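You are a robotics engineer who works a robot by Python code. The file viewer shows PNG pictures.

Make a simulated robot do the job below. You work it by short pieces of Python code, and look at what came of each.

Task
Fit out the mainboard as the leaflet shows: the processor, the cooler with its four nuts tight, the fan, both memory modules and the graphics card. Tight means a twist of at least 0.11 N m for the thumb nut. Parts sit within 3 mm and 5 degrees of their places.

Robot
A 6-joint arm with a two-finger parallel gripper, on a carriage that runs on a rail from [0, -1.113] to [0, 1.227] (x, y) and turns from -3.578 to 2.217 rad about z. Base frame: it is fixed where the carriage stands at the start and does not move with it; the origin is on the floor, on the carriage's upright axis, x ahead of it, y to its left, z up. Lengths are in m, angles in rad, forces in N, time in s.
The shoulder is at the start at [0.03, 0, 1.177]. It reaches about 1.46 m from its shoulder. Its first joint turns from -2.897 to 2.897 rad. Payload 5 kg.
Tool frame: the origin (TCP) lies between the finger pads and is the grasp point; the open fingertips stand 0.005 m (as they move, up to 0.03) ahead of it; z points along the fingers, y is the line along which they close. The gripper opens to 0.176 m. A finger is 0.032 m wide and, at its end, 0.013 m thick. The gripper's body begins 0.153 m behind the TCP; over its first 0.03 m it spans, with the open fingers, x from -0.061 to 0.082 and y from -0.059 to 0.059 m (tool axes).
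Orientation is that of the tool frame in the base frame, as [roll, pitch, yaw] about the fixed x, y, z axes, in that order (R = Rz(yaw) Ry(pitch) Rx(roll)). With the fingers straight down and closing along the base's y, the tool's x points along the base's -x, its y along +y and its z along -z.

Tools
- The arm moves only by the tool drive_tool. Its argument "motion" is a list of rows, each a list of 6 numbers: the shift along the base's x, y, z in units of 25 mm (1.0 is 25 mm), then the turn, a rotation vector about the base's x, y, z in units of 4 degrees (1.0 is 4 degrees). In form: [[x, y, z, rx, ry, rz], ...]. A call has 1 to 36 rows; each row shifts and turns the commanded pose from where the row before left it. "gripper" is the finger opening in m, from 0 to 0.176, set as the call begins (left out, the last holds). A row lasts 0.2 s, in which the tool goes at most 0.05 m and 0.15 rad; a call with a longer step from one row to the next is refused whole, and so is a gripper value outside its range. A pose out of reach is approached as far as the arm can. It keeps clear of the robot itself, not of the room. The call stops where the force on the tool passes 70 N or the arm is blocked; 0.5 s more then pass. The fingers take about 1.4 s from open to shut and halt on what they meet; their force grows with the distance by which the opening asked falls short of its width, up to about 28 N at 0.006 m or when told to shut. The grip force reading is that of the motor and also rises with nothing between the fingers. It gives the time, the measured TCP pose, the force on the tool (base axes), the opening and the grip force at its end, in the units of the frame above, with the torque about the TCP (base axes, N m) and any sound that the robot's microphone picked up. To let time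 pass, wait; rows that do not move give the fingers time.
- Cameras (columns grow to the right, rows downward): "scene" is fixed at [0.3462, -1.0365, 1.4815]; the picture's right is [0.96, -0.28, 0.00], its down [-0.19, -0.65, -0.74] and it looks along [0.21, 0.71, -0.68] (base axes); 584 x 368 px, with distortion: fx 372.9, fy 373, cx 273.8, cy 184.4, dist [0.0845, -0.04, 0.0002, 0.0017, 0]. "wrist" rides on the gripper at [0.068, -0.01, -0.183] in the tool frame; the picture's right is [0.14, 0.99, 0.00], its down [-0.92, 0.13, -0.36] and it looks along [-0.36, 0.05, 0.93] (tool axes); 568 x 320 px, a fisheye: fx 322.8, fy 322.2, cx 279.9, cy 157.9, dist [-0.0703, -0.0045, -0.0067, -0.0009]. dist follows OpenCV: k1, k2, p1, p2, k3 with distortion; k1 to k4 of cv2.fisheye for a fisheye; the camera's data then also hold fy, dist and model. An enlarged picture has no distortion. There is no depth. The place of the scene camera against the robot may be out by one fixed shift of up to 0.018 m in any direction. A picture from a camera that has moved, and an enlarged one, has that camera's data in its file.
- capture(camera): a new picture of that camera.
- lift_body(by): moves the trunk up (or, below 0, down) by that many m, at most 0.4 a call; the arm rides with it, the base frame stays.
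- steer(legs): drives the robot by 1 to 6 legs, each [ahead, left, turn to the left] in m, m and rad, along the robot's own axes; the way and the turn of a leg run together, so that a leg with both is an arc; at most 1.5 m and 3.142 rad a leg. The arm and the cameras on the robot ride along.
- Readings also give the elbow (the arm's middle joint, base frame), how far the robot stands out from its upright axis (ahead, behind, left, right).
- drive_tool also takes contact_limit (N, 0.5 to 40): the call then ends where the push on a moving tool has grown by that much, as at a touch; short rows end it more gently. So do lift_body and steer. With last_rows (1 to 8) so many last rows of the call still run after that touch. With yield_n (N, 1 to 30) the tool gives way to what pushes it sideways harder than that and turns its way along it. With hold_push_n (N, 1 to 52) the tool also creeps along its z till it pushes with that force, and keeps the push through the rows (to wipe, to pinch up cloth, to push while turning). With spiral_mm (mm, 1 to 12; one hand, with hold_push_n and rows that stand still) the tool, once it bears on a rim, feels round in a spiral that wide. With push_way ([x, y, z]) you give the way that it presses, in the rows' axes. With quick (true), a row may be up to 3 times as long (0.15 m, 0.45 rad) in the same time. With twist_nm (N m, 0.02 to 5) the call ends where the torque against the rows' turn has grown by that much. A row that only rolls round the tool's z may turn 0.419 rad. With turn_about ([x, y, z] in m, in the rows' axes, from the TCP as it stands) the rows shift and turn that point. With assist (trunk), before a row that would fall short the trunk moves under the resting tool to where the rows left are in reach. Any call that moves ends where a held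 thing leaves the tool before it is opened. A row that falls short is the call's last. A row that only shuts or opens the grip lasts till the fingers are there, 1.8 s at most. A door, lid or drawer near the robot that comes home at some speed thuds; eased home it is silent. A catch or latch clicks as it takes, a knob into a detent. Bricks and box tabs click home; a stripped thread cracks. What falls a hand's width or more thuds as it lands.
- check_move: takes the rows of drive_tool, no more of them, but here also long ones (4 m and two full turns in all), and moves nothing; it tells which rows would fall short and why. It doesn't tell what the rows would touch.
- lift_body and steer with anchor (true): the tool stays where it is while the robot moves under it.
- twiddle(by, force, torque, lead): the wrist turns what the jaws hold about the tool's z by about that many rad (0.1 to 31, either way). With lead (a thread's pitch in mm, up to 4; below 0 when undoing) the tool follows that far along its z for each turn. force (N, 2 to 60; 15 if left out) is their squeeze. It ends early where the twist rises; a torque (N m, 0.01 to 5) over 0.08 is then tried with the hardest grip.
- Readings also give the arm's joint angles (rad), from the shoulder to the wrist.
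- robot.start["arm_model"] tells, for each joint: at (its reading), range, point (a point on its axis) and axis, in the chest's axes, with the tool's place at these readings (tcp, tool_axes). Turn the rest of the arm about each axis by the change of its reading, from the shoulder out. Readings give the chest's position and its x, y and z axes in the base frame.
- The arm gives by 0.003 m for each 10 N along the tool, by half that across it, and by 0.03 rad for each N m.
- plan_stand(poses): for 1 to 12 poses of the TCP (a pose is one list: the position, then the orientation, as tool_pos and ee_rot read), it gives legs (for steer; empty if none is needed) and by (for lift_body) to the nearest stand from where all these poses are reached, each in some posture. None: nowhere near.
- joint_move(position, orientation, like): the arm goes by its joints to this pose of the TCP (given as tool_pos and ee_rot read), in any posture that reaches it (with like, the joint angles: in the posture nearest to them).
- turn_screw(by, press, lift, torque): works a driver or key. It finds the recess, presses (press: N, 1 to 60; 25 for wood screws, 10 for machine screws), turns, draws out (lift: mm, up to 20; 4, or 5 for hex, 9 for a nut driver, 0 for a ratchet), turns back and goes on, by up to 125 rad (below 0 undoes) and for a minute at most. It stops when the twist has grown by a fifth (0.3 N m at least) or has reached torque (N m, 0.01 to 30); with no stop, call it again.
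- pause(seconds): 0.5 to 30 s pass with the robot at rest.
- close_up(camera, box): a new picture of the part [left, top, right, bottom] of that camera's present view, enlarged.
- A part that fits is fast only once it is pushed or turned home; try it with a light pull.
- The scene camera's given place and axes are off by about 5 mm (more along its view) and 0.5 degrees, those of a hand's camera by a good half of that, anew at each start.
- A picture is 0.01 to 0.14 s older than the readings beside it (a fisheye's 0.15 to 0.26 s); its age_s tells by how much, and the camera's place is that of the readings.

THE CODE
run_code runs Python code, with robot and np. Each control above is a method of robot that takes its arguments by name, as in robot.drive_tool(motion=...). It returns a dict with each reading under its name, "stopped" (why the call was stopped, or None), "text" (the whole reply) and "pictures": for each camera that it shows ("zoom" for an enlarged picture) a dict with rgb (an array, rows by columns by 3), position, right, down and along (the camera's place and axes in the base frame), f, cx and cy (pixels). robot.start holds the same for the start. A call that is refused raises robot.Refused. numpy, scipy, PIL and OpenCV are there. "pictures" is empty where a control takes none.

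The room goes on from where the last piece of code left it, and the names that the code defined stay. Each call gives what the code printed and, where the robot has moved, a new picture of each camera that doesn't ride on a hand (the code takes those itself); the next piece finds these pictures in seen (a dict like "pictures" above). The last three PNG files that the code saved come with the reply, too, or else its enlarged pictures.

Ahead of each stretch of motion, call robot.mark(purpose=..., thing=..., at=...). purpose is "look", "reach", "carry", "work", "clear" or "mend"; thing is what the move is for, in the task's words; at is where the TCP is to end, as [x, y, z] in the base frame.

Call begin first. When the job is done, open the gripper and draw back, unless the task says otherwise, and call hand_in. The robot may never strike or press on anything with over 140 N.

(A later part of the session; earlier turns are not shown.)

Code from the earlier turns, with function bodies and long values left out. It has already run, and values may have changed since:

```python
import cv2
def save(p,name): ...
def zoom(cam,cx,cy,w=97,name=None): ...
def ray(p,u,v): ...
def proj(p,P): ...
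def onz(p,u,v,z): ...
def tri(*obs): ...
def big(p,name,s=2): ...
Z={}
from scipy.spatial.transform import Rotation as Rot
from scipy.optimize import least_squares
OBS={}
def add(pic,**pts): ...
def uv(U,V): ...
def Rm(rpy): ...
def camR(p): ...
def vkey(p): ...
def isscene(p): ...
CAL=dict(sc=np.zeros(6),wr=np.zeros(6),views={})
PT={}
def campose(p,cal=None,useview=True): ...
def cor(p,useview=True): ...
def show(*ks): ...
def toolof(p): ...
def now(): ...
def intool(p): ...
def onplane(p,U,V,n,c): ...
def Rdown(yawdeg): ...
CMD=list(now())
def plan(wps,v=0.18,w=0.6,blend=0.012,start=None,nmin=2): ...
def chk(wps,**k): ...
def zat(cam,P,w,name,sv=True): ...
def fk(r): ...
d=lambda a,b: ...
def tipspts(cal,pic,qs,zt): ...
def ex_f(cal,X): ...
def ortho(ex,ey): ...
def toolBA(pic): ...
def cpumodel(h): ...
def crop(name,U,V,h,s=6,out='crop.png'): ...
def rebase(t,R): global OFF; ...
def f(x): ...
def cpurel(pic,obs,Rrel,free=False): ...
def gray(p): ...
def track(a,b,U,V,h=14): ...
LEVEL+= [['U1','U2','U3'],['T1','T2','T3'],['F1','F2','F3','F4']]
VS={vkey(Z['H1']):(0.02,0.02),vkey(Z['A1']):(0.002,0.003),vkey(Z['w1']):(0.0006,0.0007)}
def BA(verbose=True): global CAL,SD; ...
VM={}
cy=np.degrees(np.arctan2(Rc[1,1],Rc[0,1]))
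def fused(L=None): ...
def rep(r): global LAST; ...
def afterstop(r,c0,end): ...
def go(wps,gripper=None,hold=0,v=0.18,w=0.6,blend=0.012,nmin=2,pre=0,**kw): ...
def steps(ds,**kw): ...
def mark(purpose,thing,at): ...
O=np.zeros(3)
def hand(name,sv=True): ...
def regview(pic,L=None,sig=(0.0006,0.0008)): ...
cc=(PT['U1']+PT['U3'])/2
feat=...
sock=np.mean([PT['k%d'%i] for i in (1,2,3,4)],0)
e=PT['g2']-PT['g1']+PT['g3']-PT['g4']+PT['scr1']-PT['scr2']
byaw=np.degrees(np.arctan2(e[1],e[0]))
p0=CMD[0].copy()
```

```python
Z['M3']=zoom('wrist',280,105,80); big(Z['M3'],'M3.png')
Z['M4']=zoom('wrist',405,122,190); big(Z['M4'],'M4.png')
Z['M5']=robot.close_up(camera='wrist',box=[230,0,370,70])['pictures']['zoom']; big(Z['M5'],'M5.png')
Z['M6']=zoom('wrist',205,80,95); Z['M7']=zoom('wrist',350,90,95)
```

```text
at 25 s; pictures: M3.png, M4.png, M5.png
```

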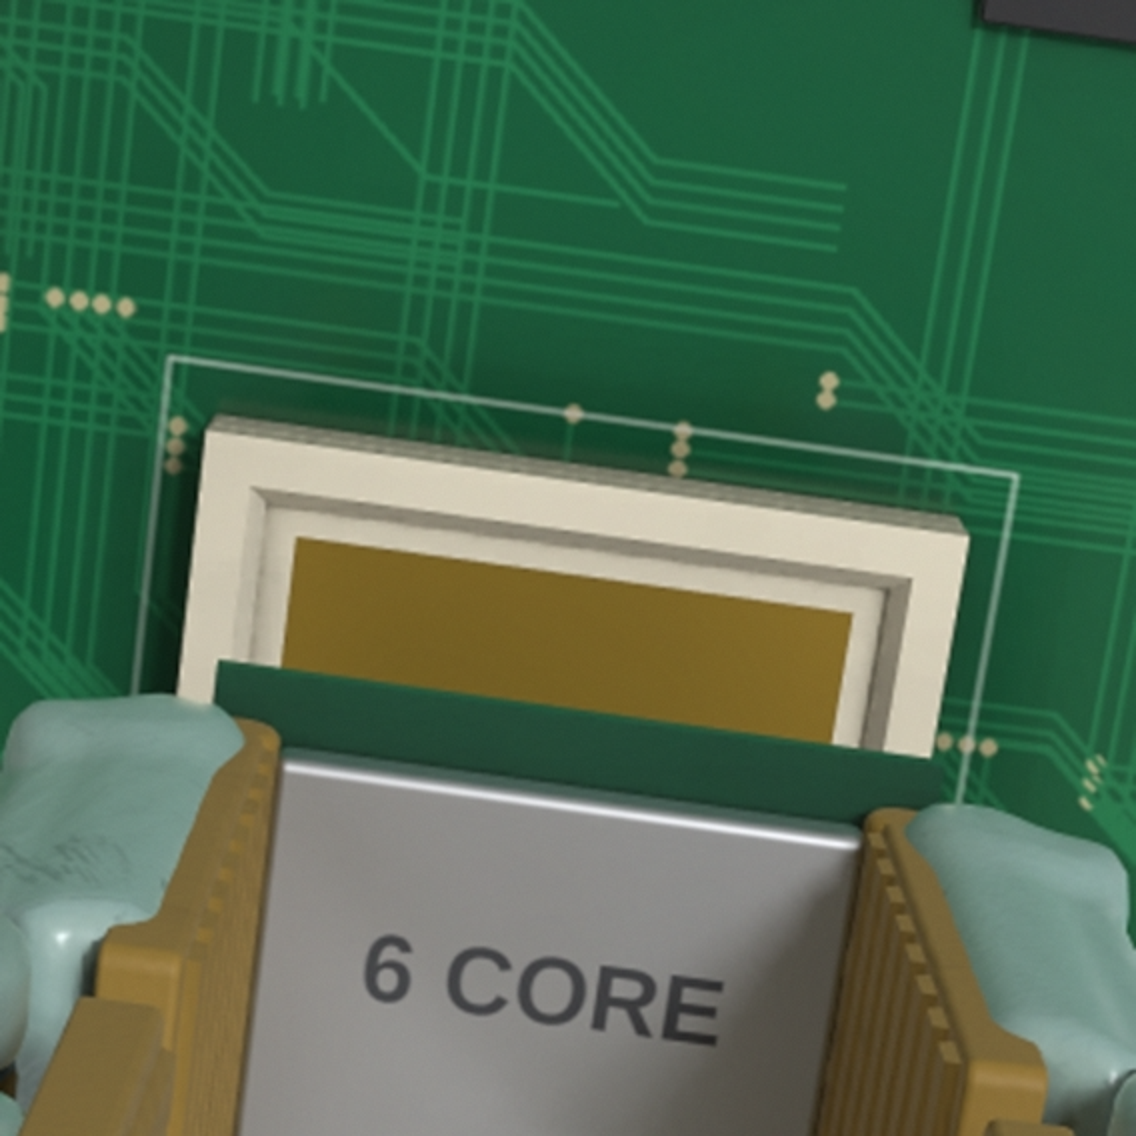

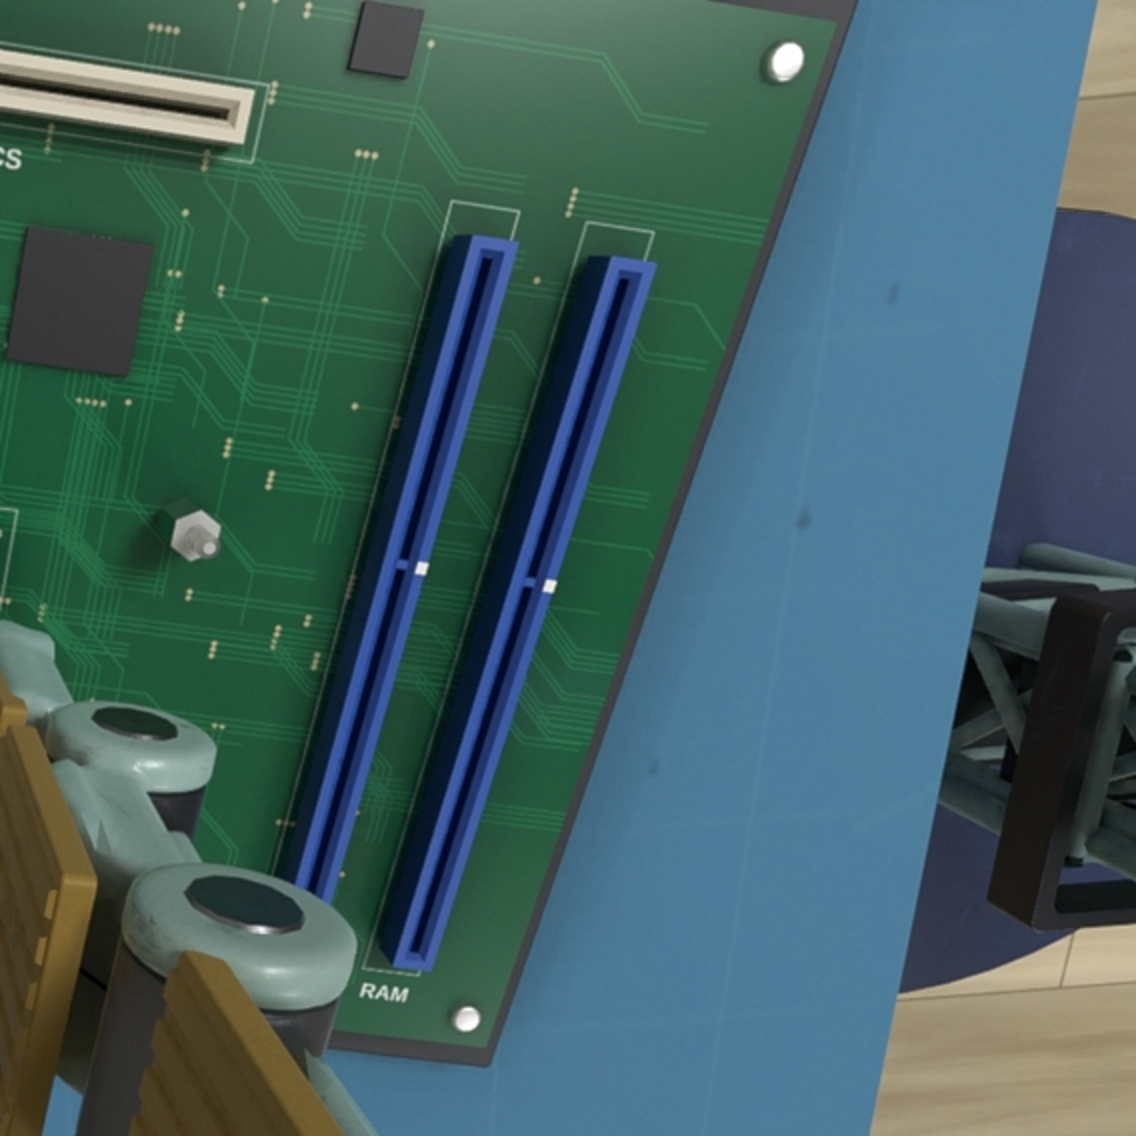

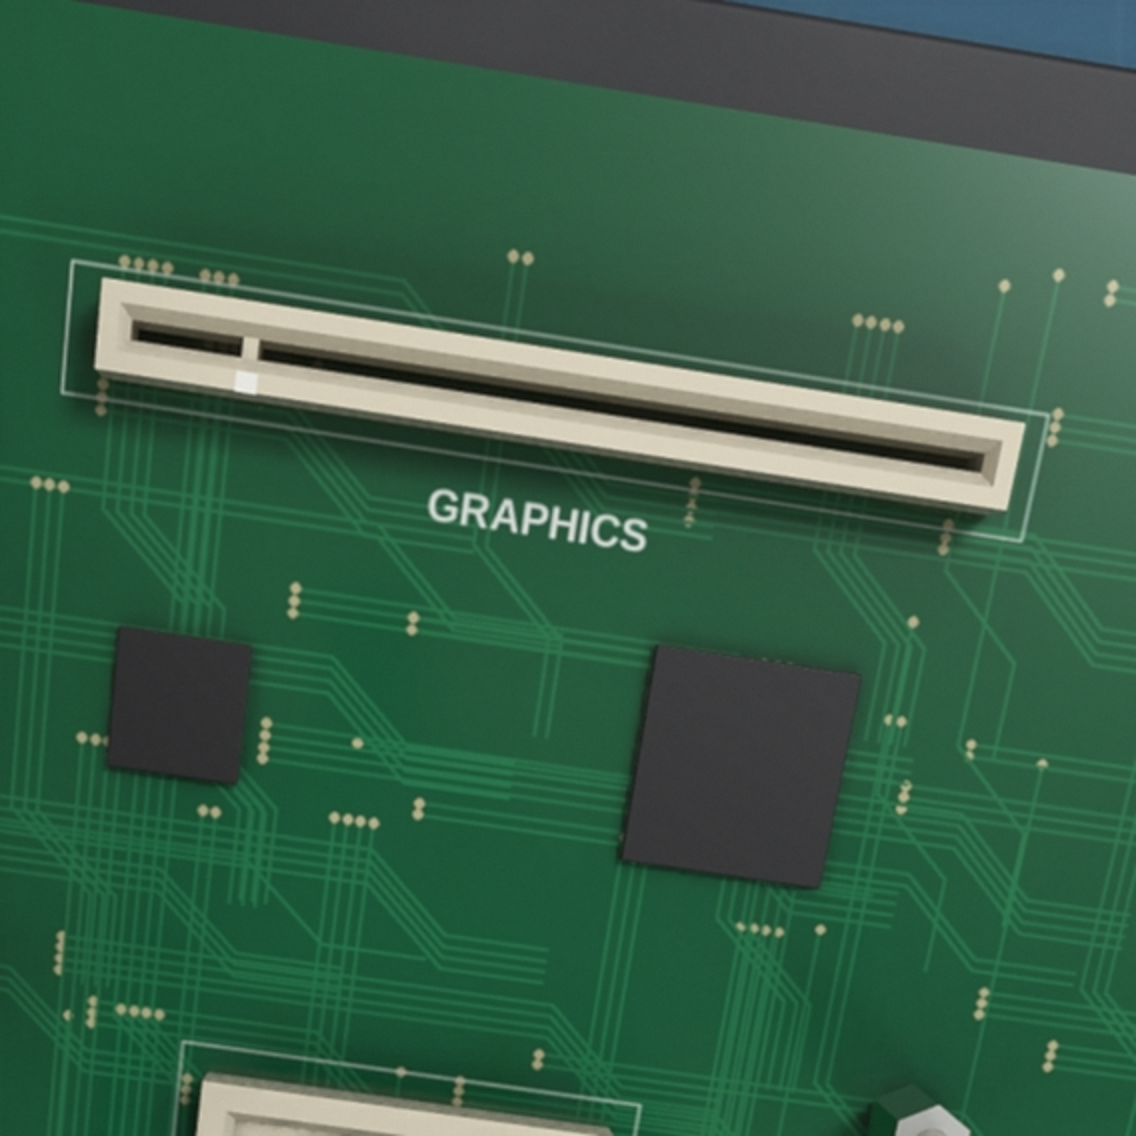

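```python
add('M3',k2=(206,431),k1=(969,535),i2=(250,486),i1=(913,578),o2=(296,536),o1=(854,613),q2=(171,356),q1=(1017,476))
add('b3',k4=(353,230),k3=(761,218),k2=(804,466),k1=(380,479),o4=(411,275),o3=(712,266),i4=(382,245),i3=(734,235),i2=(770,452),i1=(408,463),q1=(359,541),q2=(830,527),q4=(324,259),st1=(85,469),st2=(1115,438),st4=(58,163),st3=(1049,133))
add('w4',st1=(697,389),st2=(464,727),st3=(653,786),o1=(637,500),o4=(751,540),o2=(566,600),q1=(614,451),q4=(792,511))
add('M1',st2=(240,357),st1=(1013,466))
add('M5',g2=(102,278),g3=(94,368),g4=(1007,509),g1=(1025,423),ch2=(657,645),ch1=(861,675),ch4=(821,888),ch3=(623,861),wg=(245,382))
add('b1',wg=(673,565)); add('w4',wg=(291,554))
add('M4',wb=(421,569),wa=(549,586),mb2=(472,236),mb1=(518,242),ma2=(612,257),ma1=(657,263),ma3=(395,966),ma4=(429,969))
add('b2',ma1=(389,501),ma2=(434,499),ma4=(386,84),ma3=(424,83),mb1=(516,497),mb2=(560,495),mb4=(502,81),mb3=(540,80))
LEVEL[5]+=['i1','i2','i3','i4']
LEVEL+=[['o1','o2','o3','o4'],['st1','st2','st3','st4'],['ma1','ma2','ma3','ma4','mb1','mb2','mb3','mb4']]
BOARD=['q1','q2','q4']; LEVEL.append(BOARD)
BA(); show('k1','k2','k3','k4','i1','i2','o1','q1','st1','st2','st3','st4','g1','ma1','s1')
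print([d(*a) for a in [('k1','k2'),('k2','k3'),('k3','k4'),('k4','k1'),('i1','i2'),('i2','i3'),('o1','o2'),('o2','o3'),('st1','st2'),('st2','st3'),('st3','st4'),('st4','st1'),('h1','h2'),('h2','h3')]])
```

```text
rms 0.3690208965980439 
sc [-0.0121 -0.0153  0.0088 -0.0035 -0.0011  0.0118] [0.0012 0.001  0.0019 0.001  0.001  0.0014] 
wr [ 0.0019  0.0024 -0.0007 -0.0016 -0.0006 -0.0022] [0.0006 0.0003 0.0014 0.0012 0.0013 0.0015]
view A1 [-0.0004  0.0001 -0.0015  0.0046  0.0021  0.0025]
view B1 [ 0.0002  0.0004  0.002   0.0003  0.0003 -0.0007]
view C1 [-0.0001 -0.0009 -0.0003 -0.0003 -0.0006  0.0013]
view H1 [-0.0039 -0.0123 -0.0078  0.0085 -0.0168 -0.02  ]
view I1 [-0.      0.0002 -0.0004 -0.     -0.      0.    ]
view M1 [ 0.0001 -0.0001 -0.0002 -0.0001 -0.     -0.0001]
view w1 [-0.0001  0.0002 -0.0003 -0.0003 -0.     -0.0003]
  outlier b1 k1 [1.2 5.9]
  outlier b1 k2 [-0.4  3.8]
  outlier w4 st1 [-1.  -2.9]
k1 [ 0.6047 -0.2354  0.8287] [0.0005 0.0006 0.0013]
k2 [ 0.6496 -0.2456  0.8287] [0.0005 0.0007 0.0013]
k3 [ 0.6599 -0.2011  0.8287] [0.0006 0.0007 0.0013]
k4 [ 0.6151 -0.1909  0.8287] [0.0006 0.0007 0.0013]
i1 [ 0.6083 -0.2332  0.8286] [0.0005 0.0006 0.0013]
i2 [ 0.6472 -0.2421  0.8286] [0.0005 0.0007 0.0013]
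o1 [ 0.6118 -0.231   0.8271] [0.0005 0.0006 0.0013]
q1 [ 0.6012 -0.2376  0.8226] [0.0005 0.0006 0.0013]
st1 [ 0.5715 -0.2331  0.8355] [0.0005 0.0006 0.0013]
st2 [ 0.6806 -0.2581  0.8355] [0.0006 0.0007 0.0013]
st3 [ 0.693  -0.2034  0.8356] [0.0006 0.0008 0.0013]
st4 [ 0.584  -0.1787  0.8355] [0.0006 0.0007 0.0013]
g1 [ 0.5608 -0.3031  0.8308] [0.0005 0.0006 0.0013]
ma1 [ 0.4931 -0.2712  0.8305] [0.0005 0.0006 0.0013]
s1 [ 0.4352 -0.4866  0.8011] [0.0005 0.0005 0.0012]
[np.float64(45.98), np.float64(45.65), np.float64(45.98), np.float64(45.66), np.float64(39.98), np.float64(39.76), np.float64(34.03), np.float64(33.36), np.float64(111.87), np.float64(56.11), np.float64(111.78), np.float64(55.83), np.float64(55.98), np.float64(111.75)]
at 25 s; pictures: none, as the robot has not moved
```

```python
for k in ['k1','k2']: OBS[k].pop('b1')
def blobs(pic,zb):
    "isolated light dots (or dot groups) printed on the board"
    a=np.asarray(Z[pic]['rgb']).astype(int); m=((a[...,0]>110)&(a[...,0]-a[...,2]>12)).astype(np.uint8)
    n,l,st,c=cv2.connectedComponentsWithStats(cv2.dilate(m,np.ones((3,3),np.uint8))); out=[]
    for i in range(1,n):
        P=onz(cor(pic),*c[i],zb); s=Z[pic]['f']/((P-cor(pic)['position'])@cor(pic)['along'])*1e-3
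        if max(st[i,2],st[i,3])>7*s+3: continue
        h=int(3.8*s); u,v=np.round(c[i]).astype(int)
        if min(u,v)<h or max(u,v)>567-h: continue
        w=a[v-h:v+h+1,u-h:u+h+1]; green=(w[...,1]-w[...,0]>20)&(w[...,1]-w[...,2]>10)
        if (green|(l[v-h:v+h+1,u-h:u+h+1]==i)).mean()>0.985: out.append(P)
    return out
def patch(pic,P,res,h,ax=None):
    ax=np.eye(3)[:2] if ax is None else ax
    g=np.arange(-h,h+1)*res; X,Y=np.meshgrid(g,g); Q=P+X.reshape(-1,1)*ax[0]+Y.reshape(-1,1)*ax[1]
    q=proj(cor(pic),Q).astype(np.float32); H,W=Z[pic]['rgb'].shape[:2]
    if q.min()<0 or q[:,0].max()>W-1 or q[:,1].max()>H-1: return None
    return cv2.remap(gray(Z[pic]),q[:,0].reshape(X.shape),q[:,1].reshape(X.shape),cv2.INTER_CUBIC)
REF={}
def automatch(pic,keys=None,m=12,thr=0.8,shift=O):
    n=0; res=0.0002; h=17; got={}
    for k in keys or REF:
        rp=REF[k]
        if rp==pic: continue
        P=onz(cor(rp),*uv(*OBS[k][rp]),PT[k][2]); T=patch(rp,P,res,h); I=patch(pic,P+shift,res,h+m)
        if T is None or I is None: continue
        T=cv2.GaussianBlur(T,(0,0),1.5); I=cv2.GaussianBlur(I,(0,0),1.0)
        c=cv2.matchTemplate(I,T,cv2.TM_CCOEFF_NORMED); _,mx,_,(x,y)=cv2.minMaxLoc(c)
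        if mx<thr or min(x,y)==0 or max(x,y)==2*m: continue
        dx=0.5*(c[y,x-1]-c[y,x+1])/(c[y,x-1]-2*c[y,x]+c[y,x+1]); dy=0.5*(c[y-1,x]-c[y+1,x])/(c[y-1,x]-2*c[y,x]+c[y+1,x])
        got[k]=(P,shift+np.array([x+dx-m,y+dy-m,0])*res)
    if got:
        med=np.median([g[1] for g in got.values()],0)
        for k,(P,dd) in got.items():
            if np.linalg.norm(dd-med)<0.0008: OBS[k][pic]=tuple(2*proj(cor(pic),P+dd)[0]+.5); n+=1
        print(pic,'matched',n,'of',len(got),'median shift mm',1e3*med)
    else: print(pic,'none')
zb=PT['q1'][2]
for pic in ['M5','M6','M7','M4','M1']:
    for P in blobs(pic,zb):
        if all(np.linalg.norm(P-PT[k])>0.012 for k in REF):
            k='via%d'%len(REF); REF[k]=pic; PT[k]=P; OBS[k]={pic:tuple(2*proj(cor(pic),P)[0]+.5)}; BOARD.append(k)
print(len(REF))
for pic in ['b1','b2','b3','w4','Ms']: automatch(pic)
BA(); show('k1','k2','k3','k4','q1','st1','st2','st3','st4','s1')
print([float(d(*a)) for a in [('k1','k2'),('k2','k3'),('st1','st2'),('st2','st3'),('st3','st4'),('st4','st1'),('h1','h2'),('h2','h3')]])
e=PT['st2']-PT['st1']+PT['st3']-PT['st4']+PT['g2']-PT['g1']+PT['g3']-PT['g4']; bx=e/np.linalg.norm(e); bx[2]=0; by=np.array([-bx[1],bx[0],0]); byaw=np.degrees(np.arctan2(e[1],e[0]))
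sock=(PT['k1']+PT['k2'])/2+by*.023; print(byaw,sock,np.mean([PT['k%d'%i] for i in (1,2,3,4)],0),np.mean([PT['st%d'%i] for i in (1,2,3,4)],0))
t,R=toolBA('M3'); print('socket in tool',R.T@(sock-t),R.T@bx)
xin=cpurel('L1',dict(u3=(271,188),u2=(1000,289),tr1=(300,683),tr2=(283,824),tr3=(434,846)),np.array([[0,-1,0],[-1,0,0],[0,0,-1.]]))
print('cpu to socket',sock-(t+R@xin[:3]))
```

```text
26
b1 matched 20 of 20 median shift mm [0.055  0.0037 0.    ]
b2 matched 16 of 16 median shift mm [0.0838 0.1107 0.    ]
b3 matched 6 of 6 median shift mm [-0.0044 -0.0604  0.    ]
w4 matched 20 of 20 median shift mm [-0.013  -0.3358  0.    ]
Ms matched 11 of 11 median shift mm [ 0.0561 -0.0724  0.    ]
rms 0.3020306868522087 
sc [-0.0122 -0.0157  0.0086 -0.0029 -0.0012  0.012 ] [0.0011 0.0009 0.0018 0.0008 0.0007 0.0014] 
wr [ 0.0019  0.0022 -0.0007 -0.0025 -0.0006 -0.0022] [0.0006 0.0003 0.0013 0.001  0.0011 0.0014]
view A1 [-0.0004  0.0001 -0.0016  0.0046  0.0017  0.0023]
view B1 [ 0.0002  0.0004  0.0019  0.0003  0.0003 -0.0006]
view C1 [-0.0001 -0.0009 -0.0004 -0.0003 -0.0006  0.0013]
view H1 [-0.0039 -0.0123 -0.0079  0.0079 -0.017  -0.0202]
view I1 [ 0.      0.0002 -0.0004 -0.     -0.      0.0001]
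view M1 [ 0.0001 -0.0001 -0.0001 -0.0003  0.0002 -0.0002]
view w1 [-0.0001  0.0002 -0.0002 -0.0003 -0.0002 -0.0003]
  outlier b3 k1 [3.4 0.5]
  outlier w4 g2 [-2.5 -1.9]
  outlier w4 st1 [-1.7 -3.1]
k1 [ 0.6047 -0.2355  0.829 ] [0.0005 0.0006 0.0013]
k2 [ 0.6495 -0.2456  0.829 ] [0.0005 0.0007 0.0013]
k3 [ 0.6599 -0.201   0.829 ] [0.0006 0.0007 0.0013]
k4 [ 0.615  -0.1909  0.829 ] [0.0006 0.0007 0.0013]
q1 [ 0.6012 -0.2377  0.823 ] [0.0005 0.0006 0.0013]
st1 [ 0.5715 -0.2332  0.8358] [0.0005 0.0006 0.0013]
st2 [ 0.6805 -0.2582  0.8358] [0.0006 0.0007 0.0013]
st3 [ 0.693  -0.2034  0.8359] [0.0006 0.0008 0.0013]
st4 [ 0.5839 -0.1787  0.8359] [0.0006 0.0007 0.0013]
s1 [ 0.4352 -0.4865  0.8011] [0.0005 0.0005 0.0012]
[45.93, 45.82, 111.85, 56.21, 111.78, 55.84, 55.99, 111.82]
-12.833697180349008 [ 0.6322 -0.2181  0.829 ] [ 0.6323 -0.2183  0.829 ] [ 0.6322 -0.2184  0.8359]
socket in tool [0.0003 0.     0.0683] [-0.0018 -1.     -0.0039]
[ 0.0007 -0.      0.027  -0.0014  0.     -0.0001] [ 0.7  0.3 -0.7  0.8 -0.3 -0.8 -0.3  0.4  0.5 -0.8  0.  -0.1]
cpu to socket [-0.0001  0.0003 -0.0413]
at 25 s; pictures: none, as the robot has not moved
```

```python
mark('carry','processor',sock+[0,0,.027])
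r=go([(CMD[0]+[0,.0002,-.0385],Rdown(90+byaw))],v=0.06,hold=2)
Z['N1']=zoom('wrist',278,120,80); big(Z['N1'],'N1.png'); regview('N1')
Z['N2']=zoom('wrist',280,70,180)
zat('scene',sock,45,'Ns');
```

```text
t 27.2 | pos [ 0.6332 -0.2182  0.8587] err mm [-0.3 -0.4  0.2] deg [-0.2  -0.12 -0.07] spread [1.6 1.  0.3] | F [-0.1, 0.0, -0.3] T [0.02, 0.02, 0.01] w 0.0305 8.3 q6 -1.682
    {'mean force': [-0.06, 0.21, -0.46]}
at 27 s; pictures: scene, N1.png, Ns.png
```

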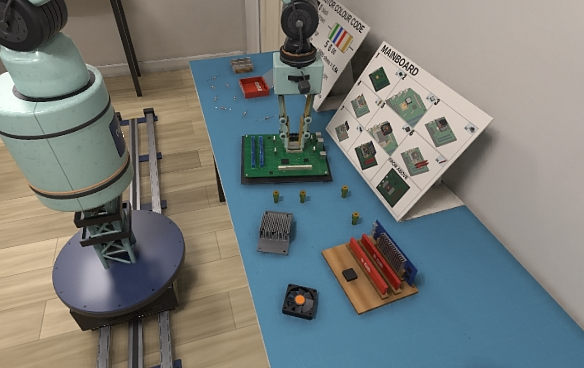

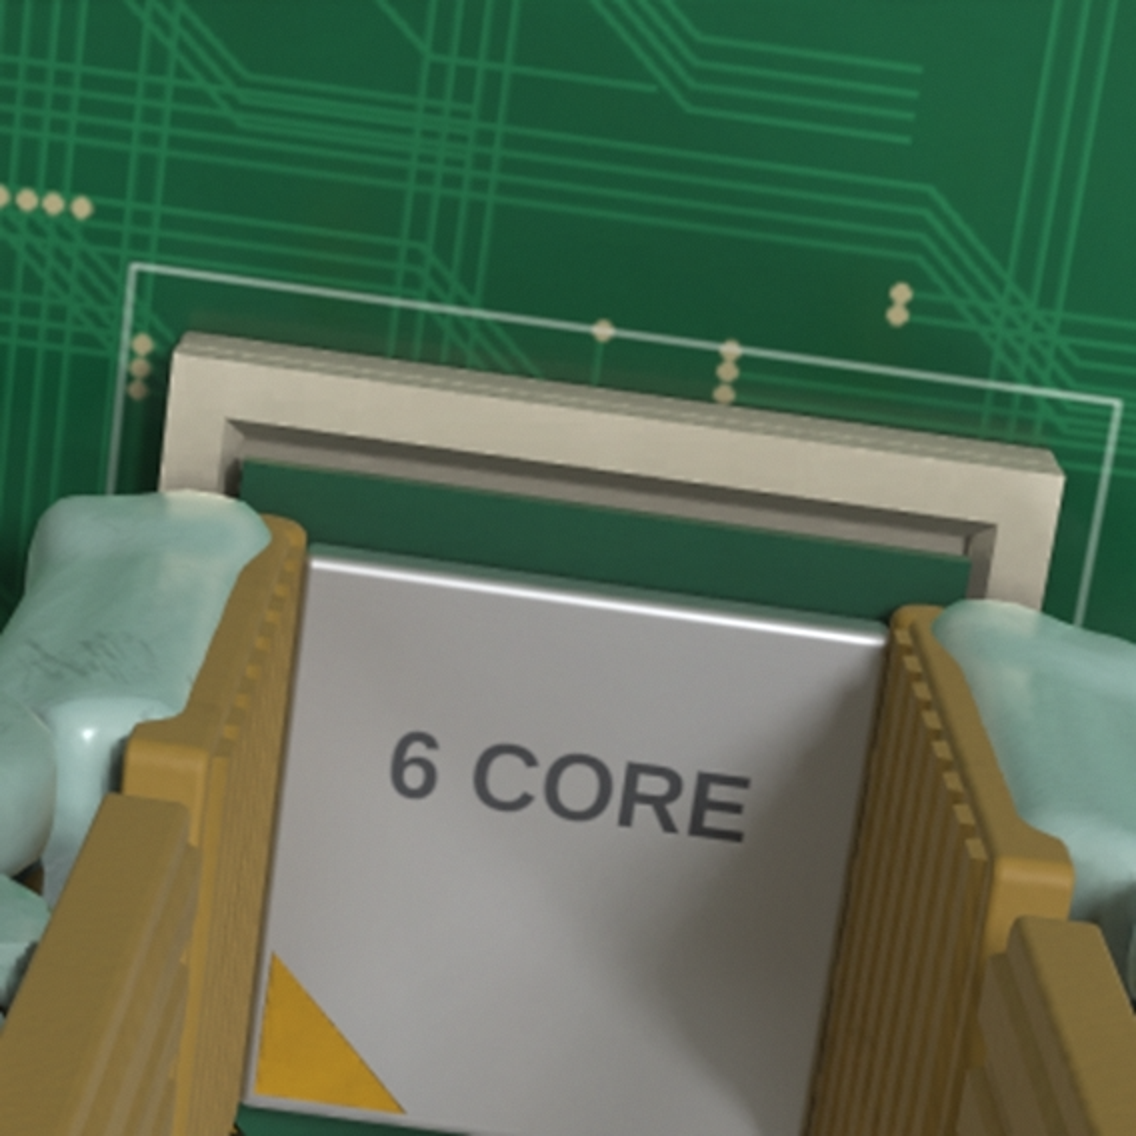

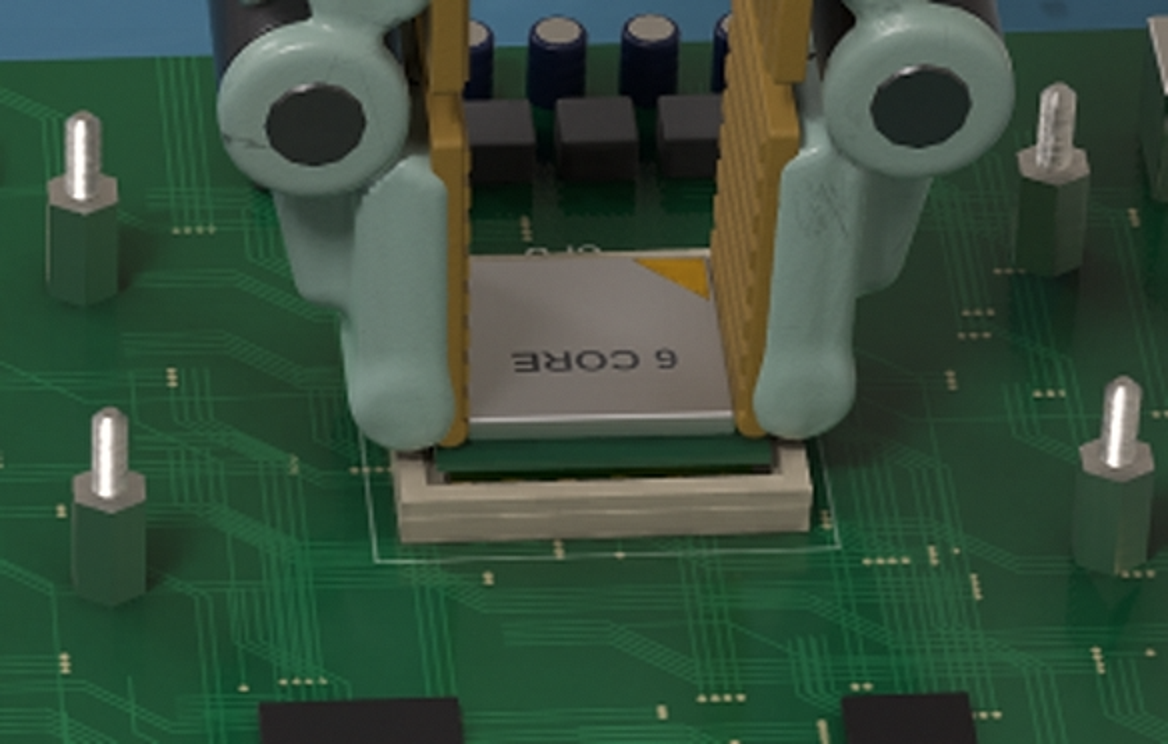

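```python
add('N1',k2=(173,351),k1=(1064,474),i2=(225,417),i1=(997,524),q2=(133,265),q1=(1120,402))
automatch('N2')
def locate(pics,verbose=True):
    "pose of one wrist view against the known points (points and mount held fixed)"
    k=vkey(Z[pics[0]]); dat=[(p,np.array([PT[n] for n in OBS if p in OBS[n] and n in PT]),np.array([uv(*OBS[n][p]) for n in OBS if p in OBS[n] and n in PT])) for p in pics]; dat=[a for a in dat if len(a[1])]
    sg=np.repeat(VS[k],3)
    def f(x):
        CAL['views'][k]=x
        return np.r_[np.concatenate([(proj(cor(p),P)-q).ravel()/0.4 for p,P,q in dat]),(x-VM[k])/sg]
    s=least_squares(f,VM[k].copy(),x_scale=.001,loss='soft_l1',f_scale=2); CAL['views'][k]=s.x
    t,R=toolBA(pics[0])
    if verbose: print('located',t,'vs cmd mm',np.round(1e3*(t-CMD[0]),2),'deg',np.round(Rot.from_matrix(R@CMD[1].T).as_rotvec(degrees=True),2),'rms px',round(0.4*np.sqrt(np.mean(s.fun[:-6]**2)),2),len(s.fun)//2-3)
    return t,R
t,R=locate(['N1','N2']); print('cpu to socket',sock-(t+R@xin[:3]),R.T@bx)
for a,b in [((243,459),(770,464)),((971,560),(436,470))]:
    X,e=tri((cor('N1'),*uv(*a)),(cor('Ns'),*uv(*b))); print('cpu corner rel socket',1e3*np.array([bx,by,[0,0,1]])@(X-sock),e,R.T@(X-t))
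```

```text
N2 matched 12 of 12 median shift mm [ 0.8961 -0.8916  0.    ]
located [ 0.6323 -0.2173  0.8585] vs cmd mm [-1.21  0.5   0.01] deg [-0.19 -0.13 -0.1 ] rms px 0.4 18
cpu to socket [-0.     -0.0001 -0.0025] [-0.0017 -1.      0.003 ]
cpu corner rel socket [ 18.8475 -18.0797   0.0849] [0.0, 0.0] [ 0.0188 -0.0189  0.0295]
cpu corner rel socket [-18.7444 -18.1978   0.7806] [0.0001, 0.0001] [0.019  0.0187 0.0287]
at 27 s; pictures: none, as the robot has not moved
```

```python
r=steps([[0,-.0001,-.0005]]+[[0,0,-.0004]]*10,contact_limit=2.0)
Z['O1']=zoom('wrist',278,120,80); big(Z['O1'],'O1.png')
zat('scene',sock,45,'Os');
```

```text
t 28.9 | pos [ 0.6335 -0.2184  0.8576] err mm [-0.  -0.4  3.6] deg [-0.19 -0.1  -0.06] spread [2.  0.9 1.2] | F [0.9, -0.8, 1.4] T [0.01, -0.02, -0.01] w 0.0305 8.5 q6 -1.682
    {'stopped': "stopped in row 6: the force on the tool changed by as much as was asked; the commanded pose now lies on the row's line, as far along as the tool got"}
at 29 s; pictures: scene, O1.png, Os.png
```

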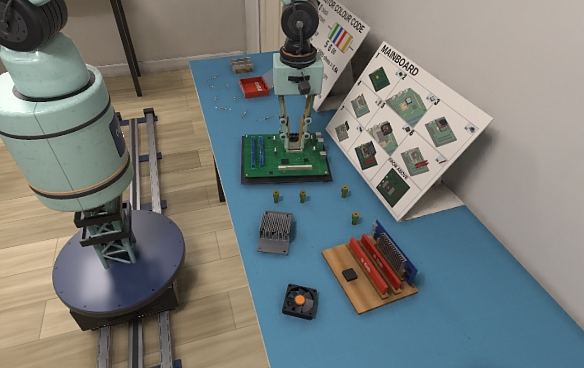

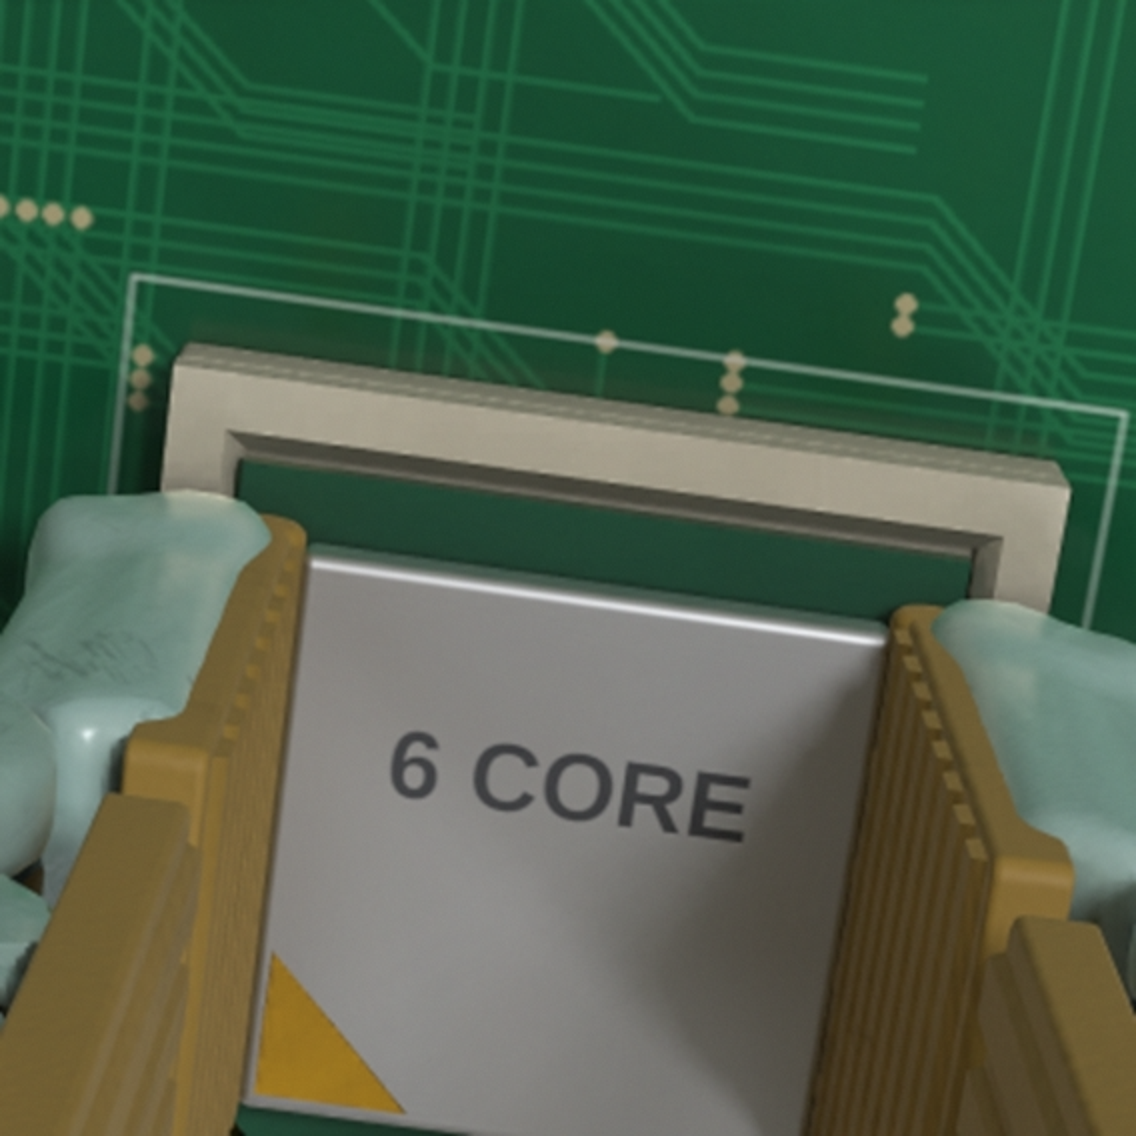

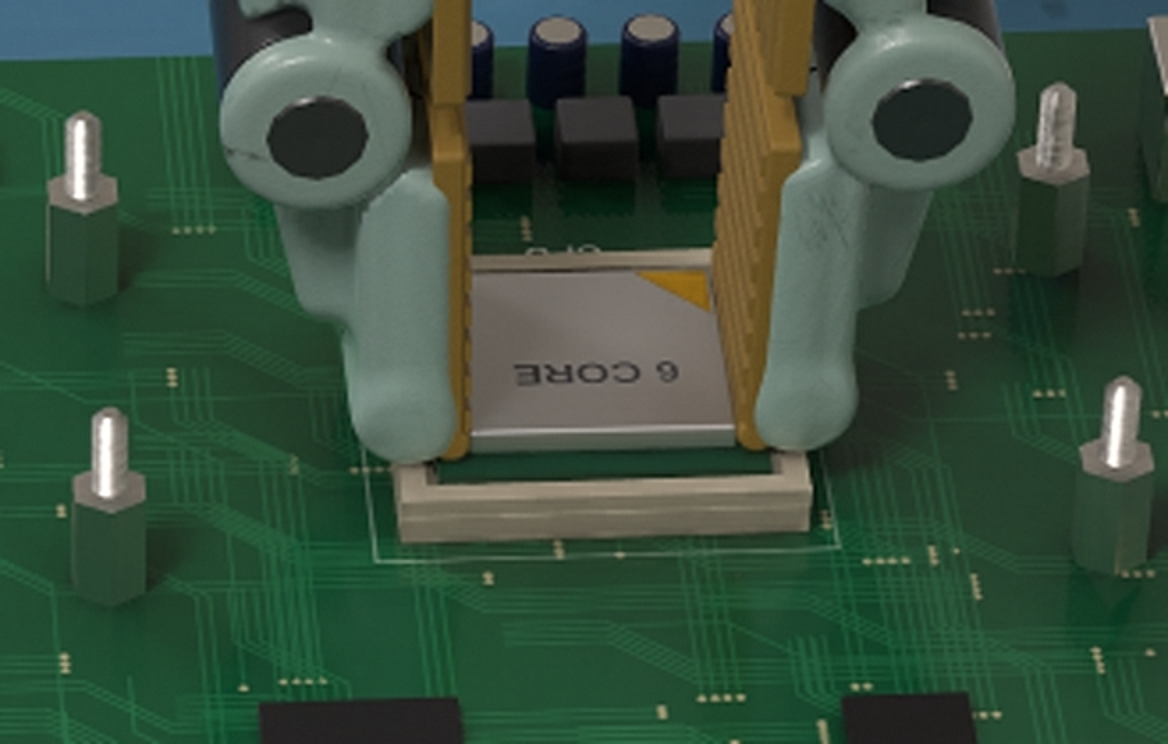

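```python
mark('clear','processor',CMD[0]+[0,0,.045])
r=go([(CMD[0]+[0,0,.045],None)],gripper=0.05,pre=2,v=0.10,hold=1)
Z['P1']=zoom('wrist',278,115,90); big(Z['P1'],'P1.png'); regview('P1',sig=(.001,.001))
zat('scene',sock,45,'Ps');
```

```text
t 31.1 | pos [ 0.6333 -0.2186  0.9027] err mm [-0.2 -0.7  0.1] deg [-0.2  -0.15 -0.08] spread [1.1 1.1 0.2] | F [-0.7, -0.5, 0.2] T [-0.03, 0.01, -0.01] w 0.0496 0.1 q6 -1.684
at 31 s; pictures: scene, P1.png, Ps.png
```

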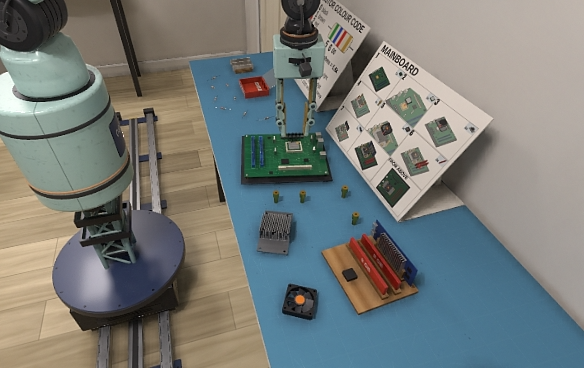

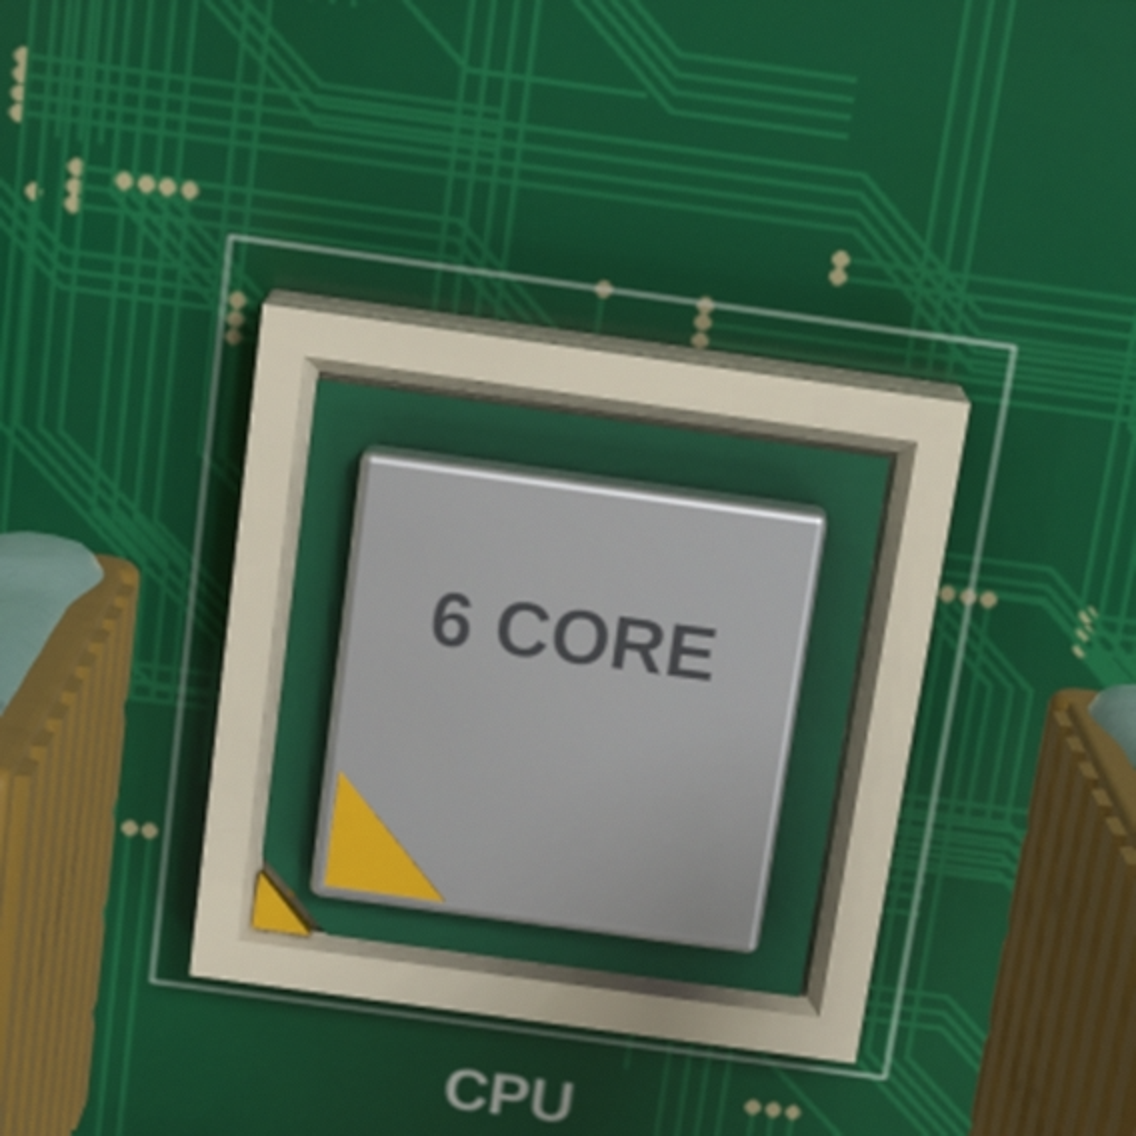

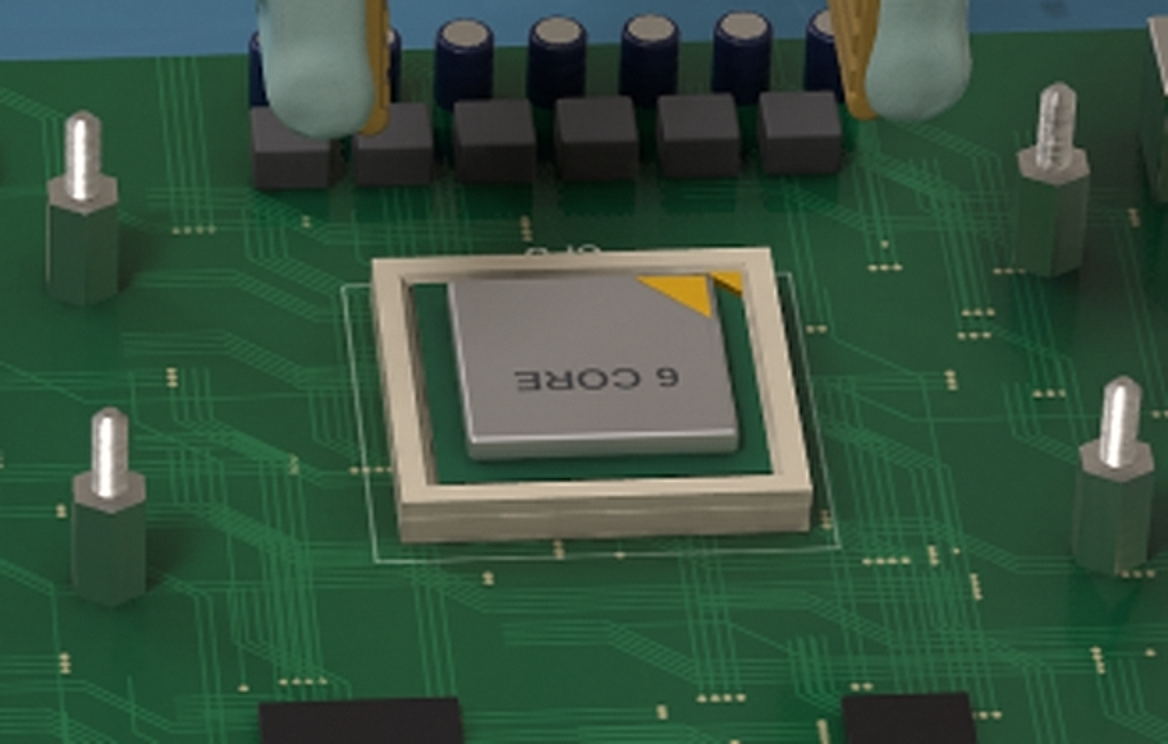

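```python
add('P1',k2=(262,304),k1=(971,404),k4=(856,1063),k3=(189,975),i2=(304,356),i1=(917,443),i4=(820,1016),q2=(231,236),q1=(1016,347),q4=(886,1079))
BA(False); show('h1','h2','h3','h4','ft1','ft2','ft3','ft4','c1'); print(d('ft1','ft2'),d('ft2','ft3'),d('c1','c2'),d('c2','c3'))
cl=np.mean([PT['h%d'%i] for i in (1,2,3,4)],0); e=PT['h3']-PT['h2']+PT['h4']-PT['h1']; clyaw=np.degrees(np.arctan2(e[1],e[0])); print(cl,clyaw,np.mean([PT['ft%d'%i] for i in (1,2,3,4)],0))
OFF=np.array([-.0008,0,.0002])   # true minus commanded
g=np.r_[cl[:2],0.842]-OFF
mark('reach','cooler',g)
r=go([(np.r_[g[:2],.91],Rdown(clyaw)),(g,None)],gripper=0.084,v=0.18,hold=2)
Z['Q']=robot.capture(camera='wrist')['pictures']['wrist']; regview('Q')
Z['Q1']=zoom('wrist',278,130,240); big(Z['Q1'],'Q1.png')
zat('scene',cl+[0,0,.02],90,'Qs');
```

```text
rms 0.30358947176023093 
sc [-0.0123 -0.0157  0.0082 -0.0027 -0.0012  0.0111] [0.001  0.0009 0.0017 0.0007 0.0007 0.0012] 
wr [ 0.0018  0.0023 -0.0004 -0.0026 -0.0008 -0.0009] [0.0006 0.0002 0.0013 0.0009 0.001  0.0013]
  outlier b3 k1 [4.1 0.5]
  outlier b3 i2 [ 3.3 -0.5]
  outlier w4 g2 [-2.6 -1.9]
  outlier w4 st1 [-1.7 -3.1]
h1 [ 0.4484 -0.5382  0.8078] [0.0004 0.0005 0.0012]
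h2 [ 0.4995 -0.561   0.8079] [0.0005 0.0005 0.0012]
h3 [ 0.5449 -0.4588  0.8079] [0.0004 0.0005 0.0012]
h4 [ 0.4938 -0.4361  0.8078] [0.0004 0.0005 0.0012]
ft1 [ 0.4544 -0.5111  0.8369] [0.0004 0.0005 0.0012]
ft2 [ 0.5155 -0.5385  0.8369] [0.0005 0.0005 0.0012]
ft3 [ 0.5391 -0.4857  0.8368] [0.0004 0.0005 0.0012]
ft4 [ 0.4778 -0.4586  0.8369] [0.0004 0.0005 0.0012]
c1 [ 0.4393 -0.542   0.8078] [0.0004 0.0005 0.0012]
67.02 57.81 69.54 126.41
[ 0.4966 -0.4985  0.8078] 66.05932475004545 [ 0.4967 -0.4985  0.8369]
t 34.5 | pos [ 0.4965 -0.4983  0.8406] err mm [-0.9  0.2 -1.2] deg [ 0.08 -0.06 -0.  ] spread [0.3 1.4 0.8] | F [0.5, 0.4, -0.5] T [0.02, 0.0, 0.01] w 0.0841 0.0 q6 -1.979
    {'mean force': [0.4, -0.09, -0.37]}
at 34 s; pictures: scene, Q1.png, Qs.png
```

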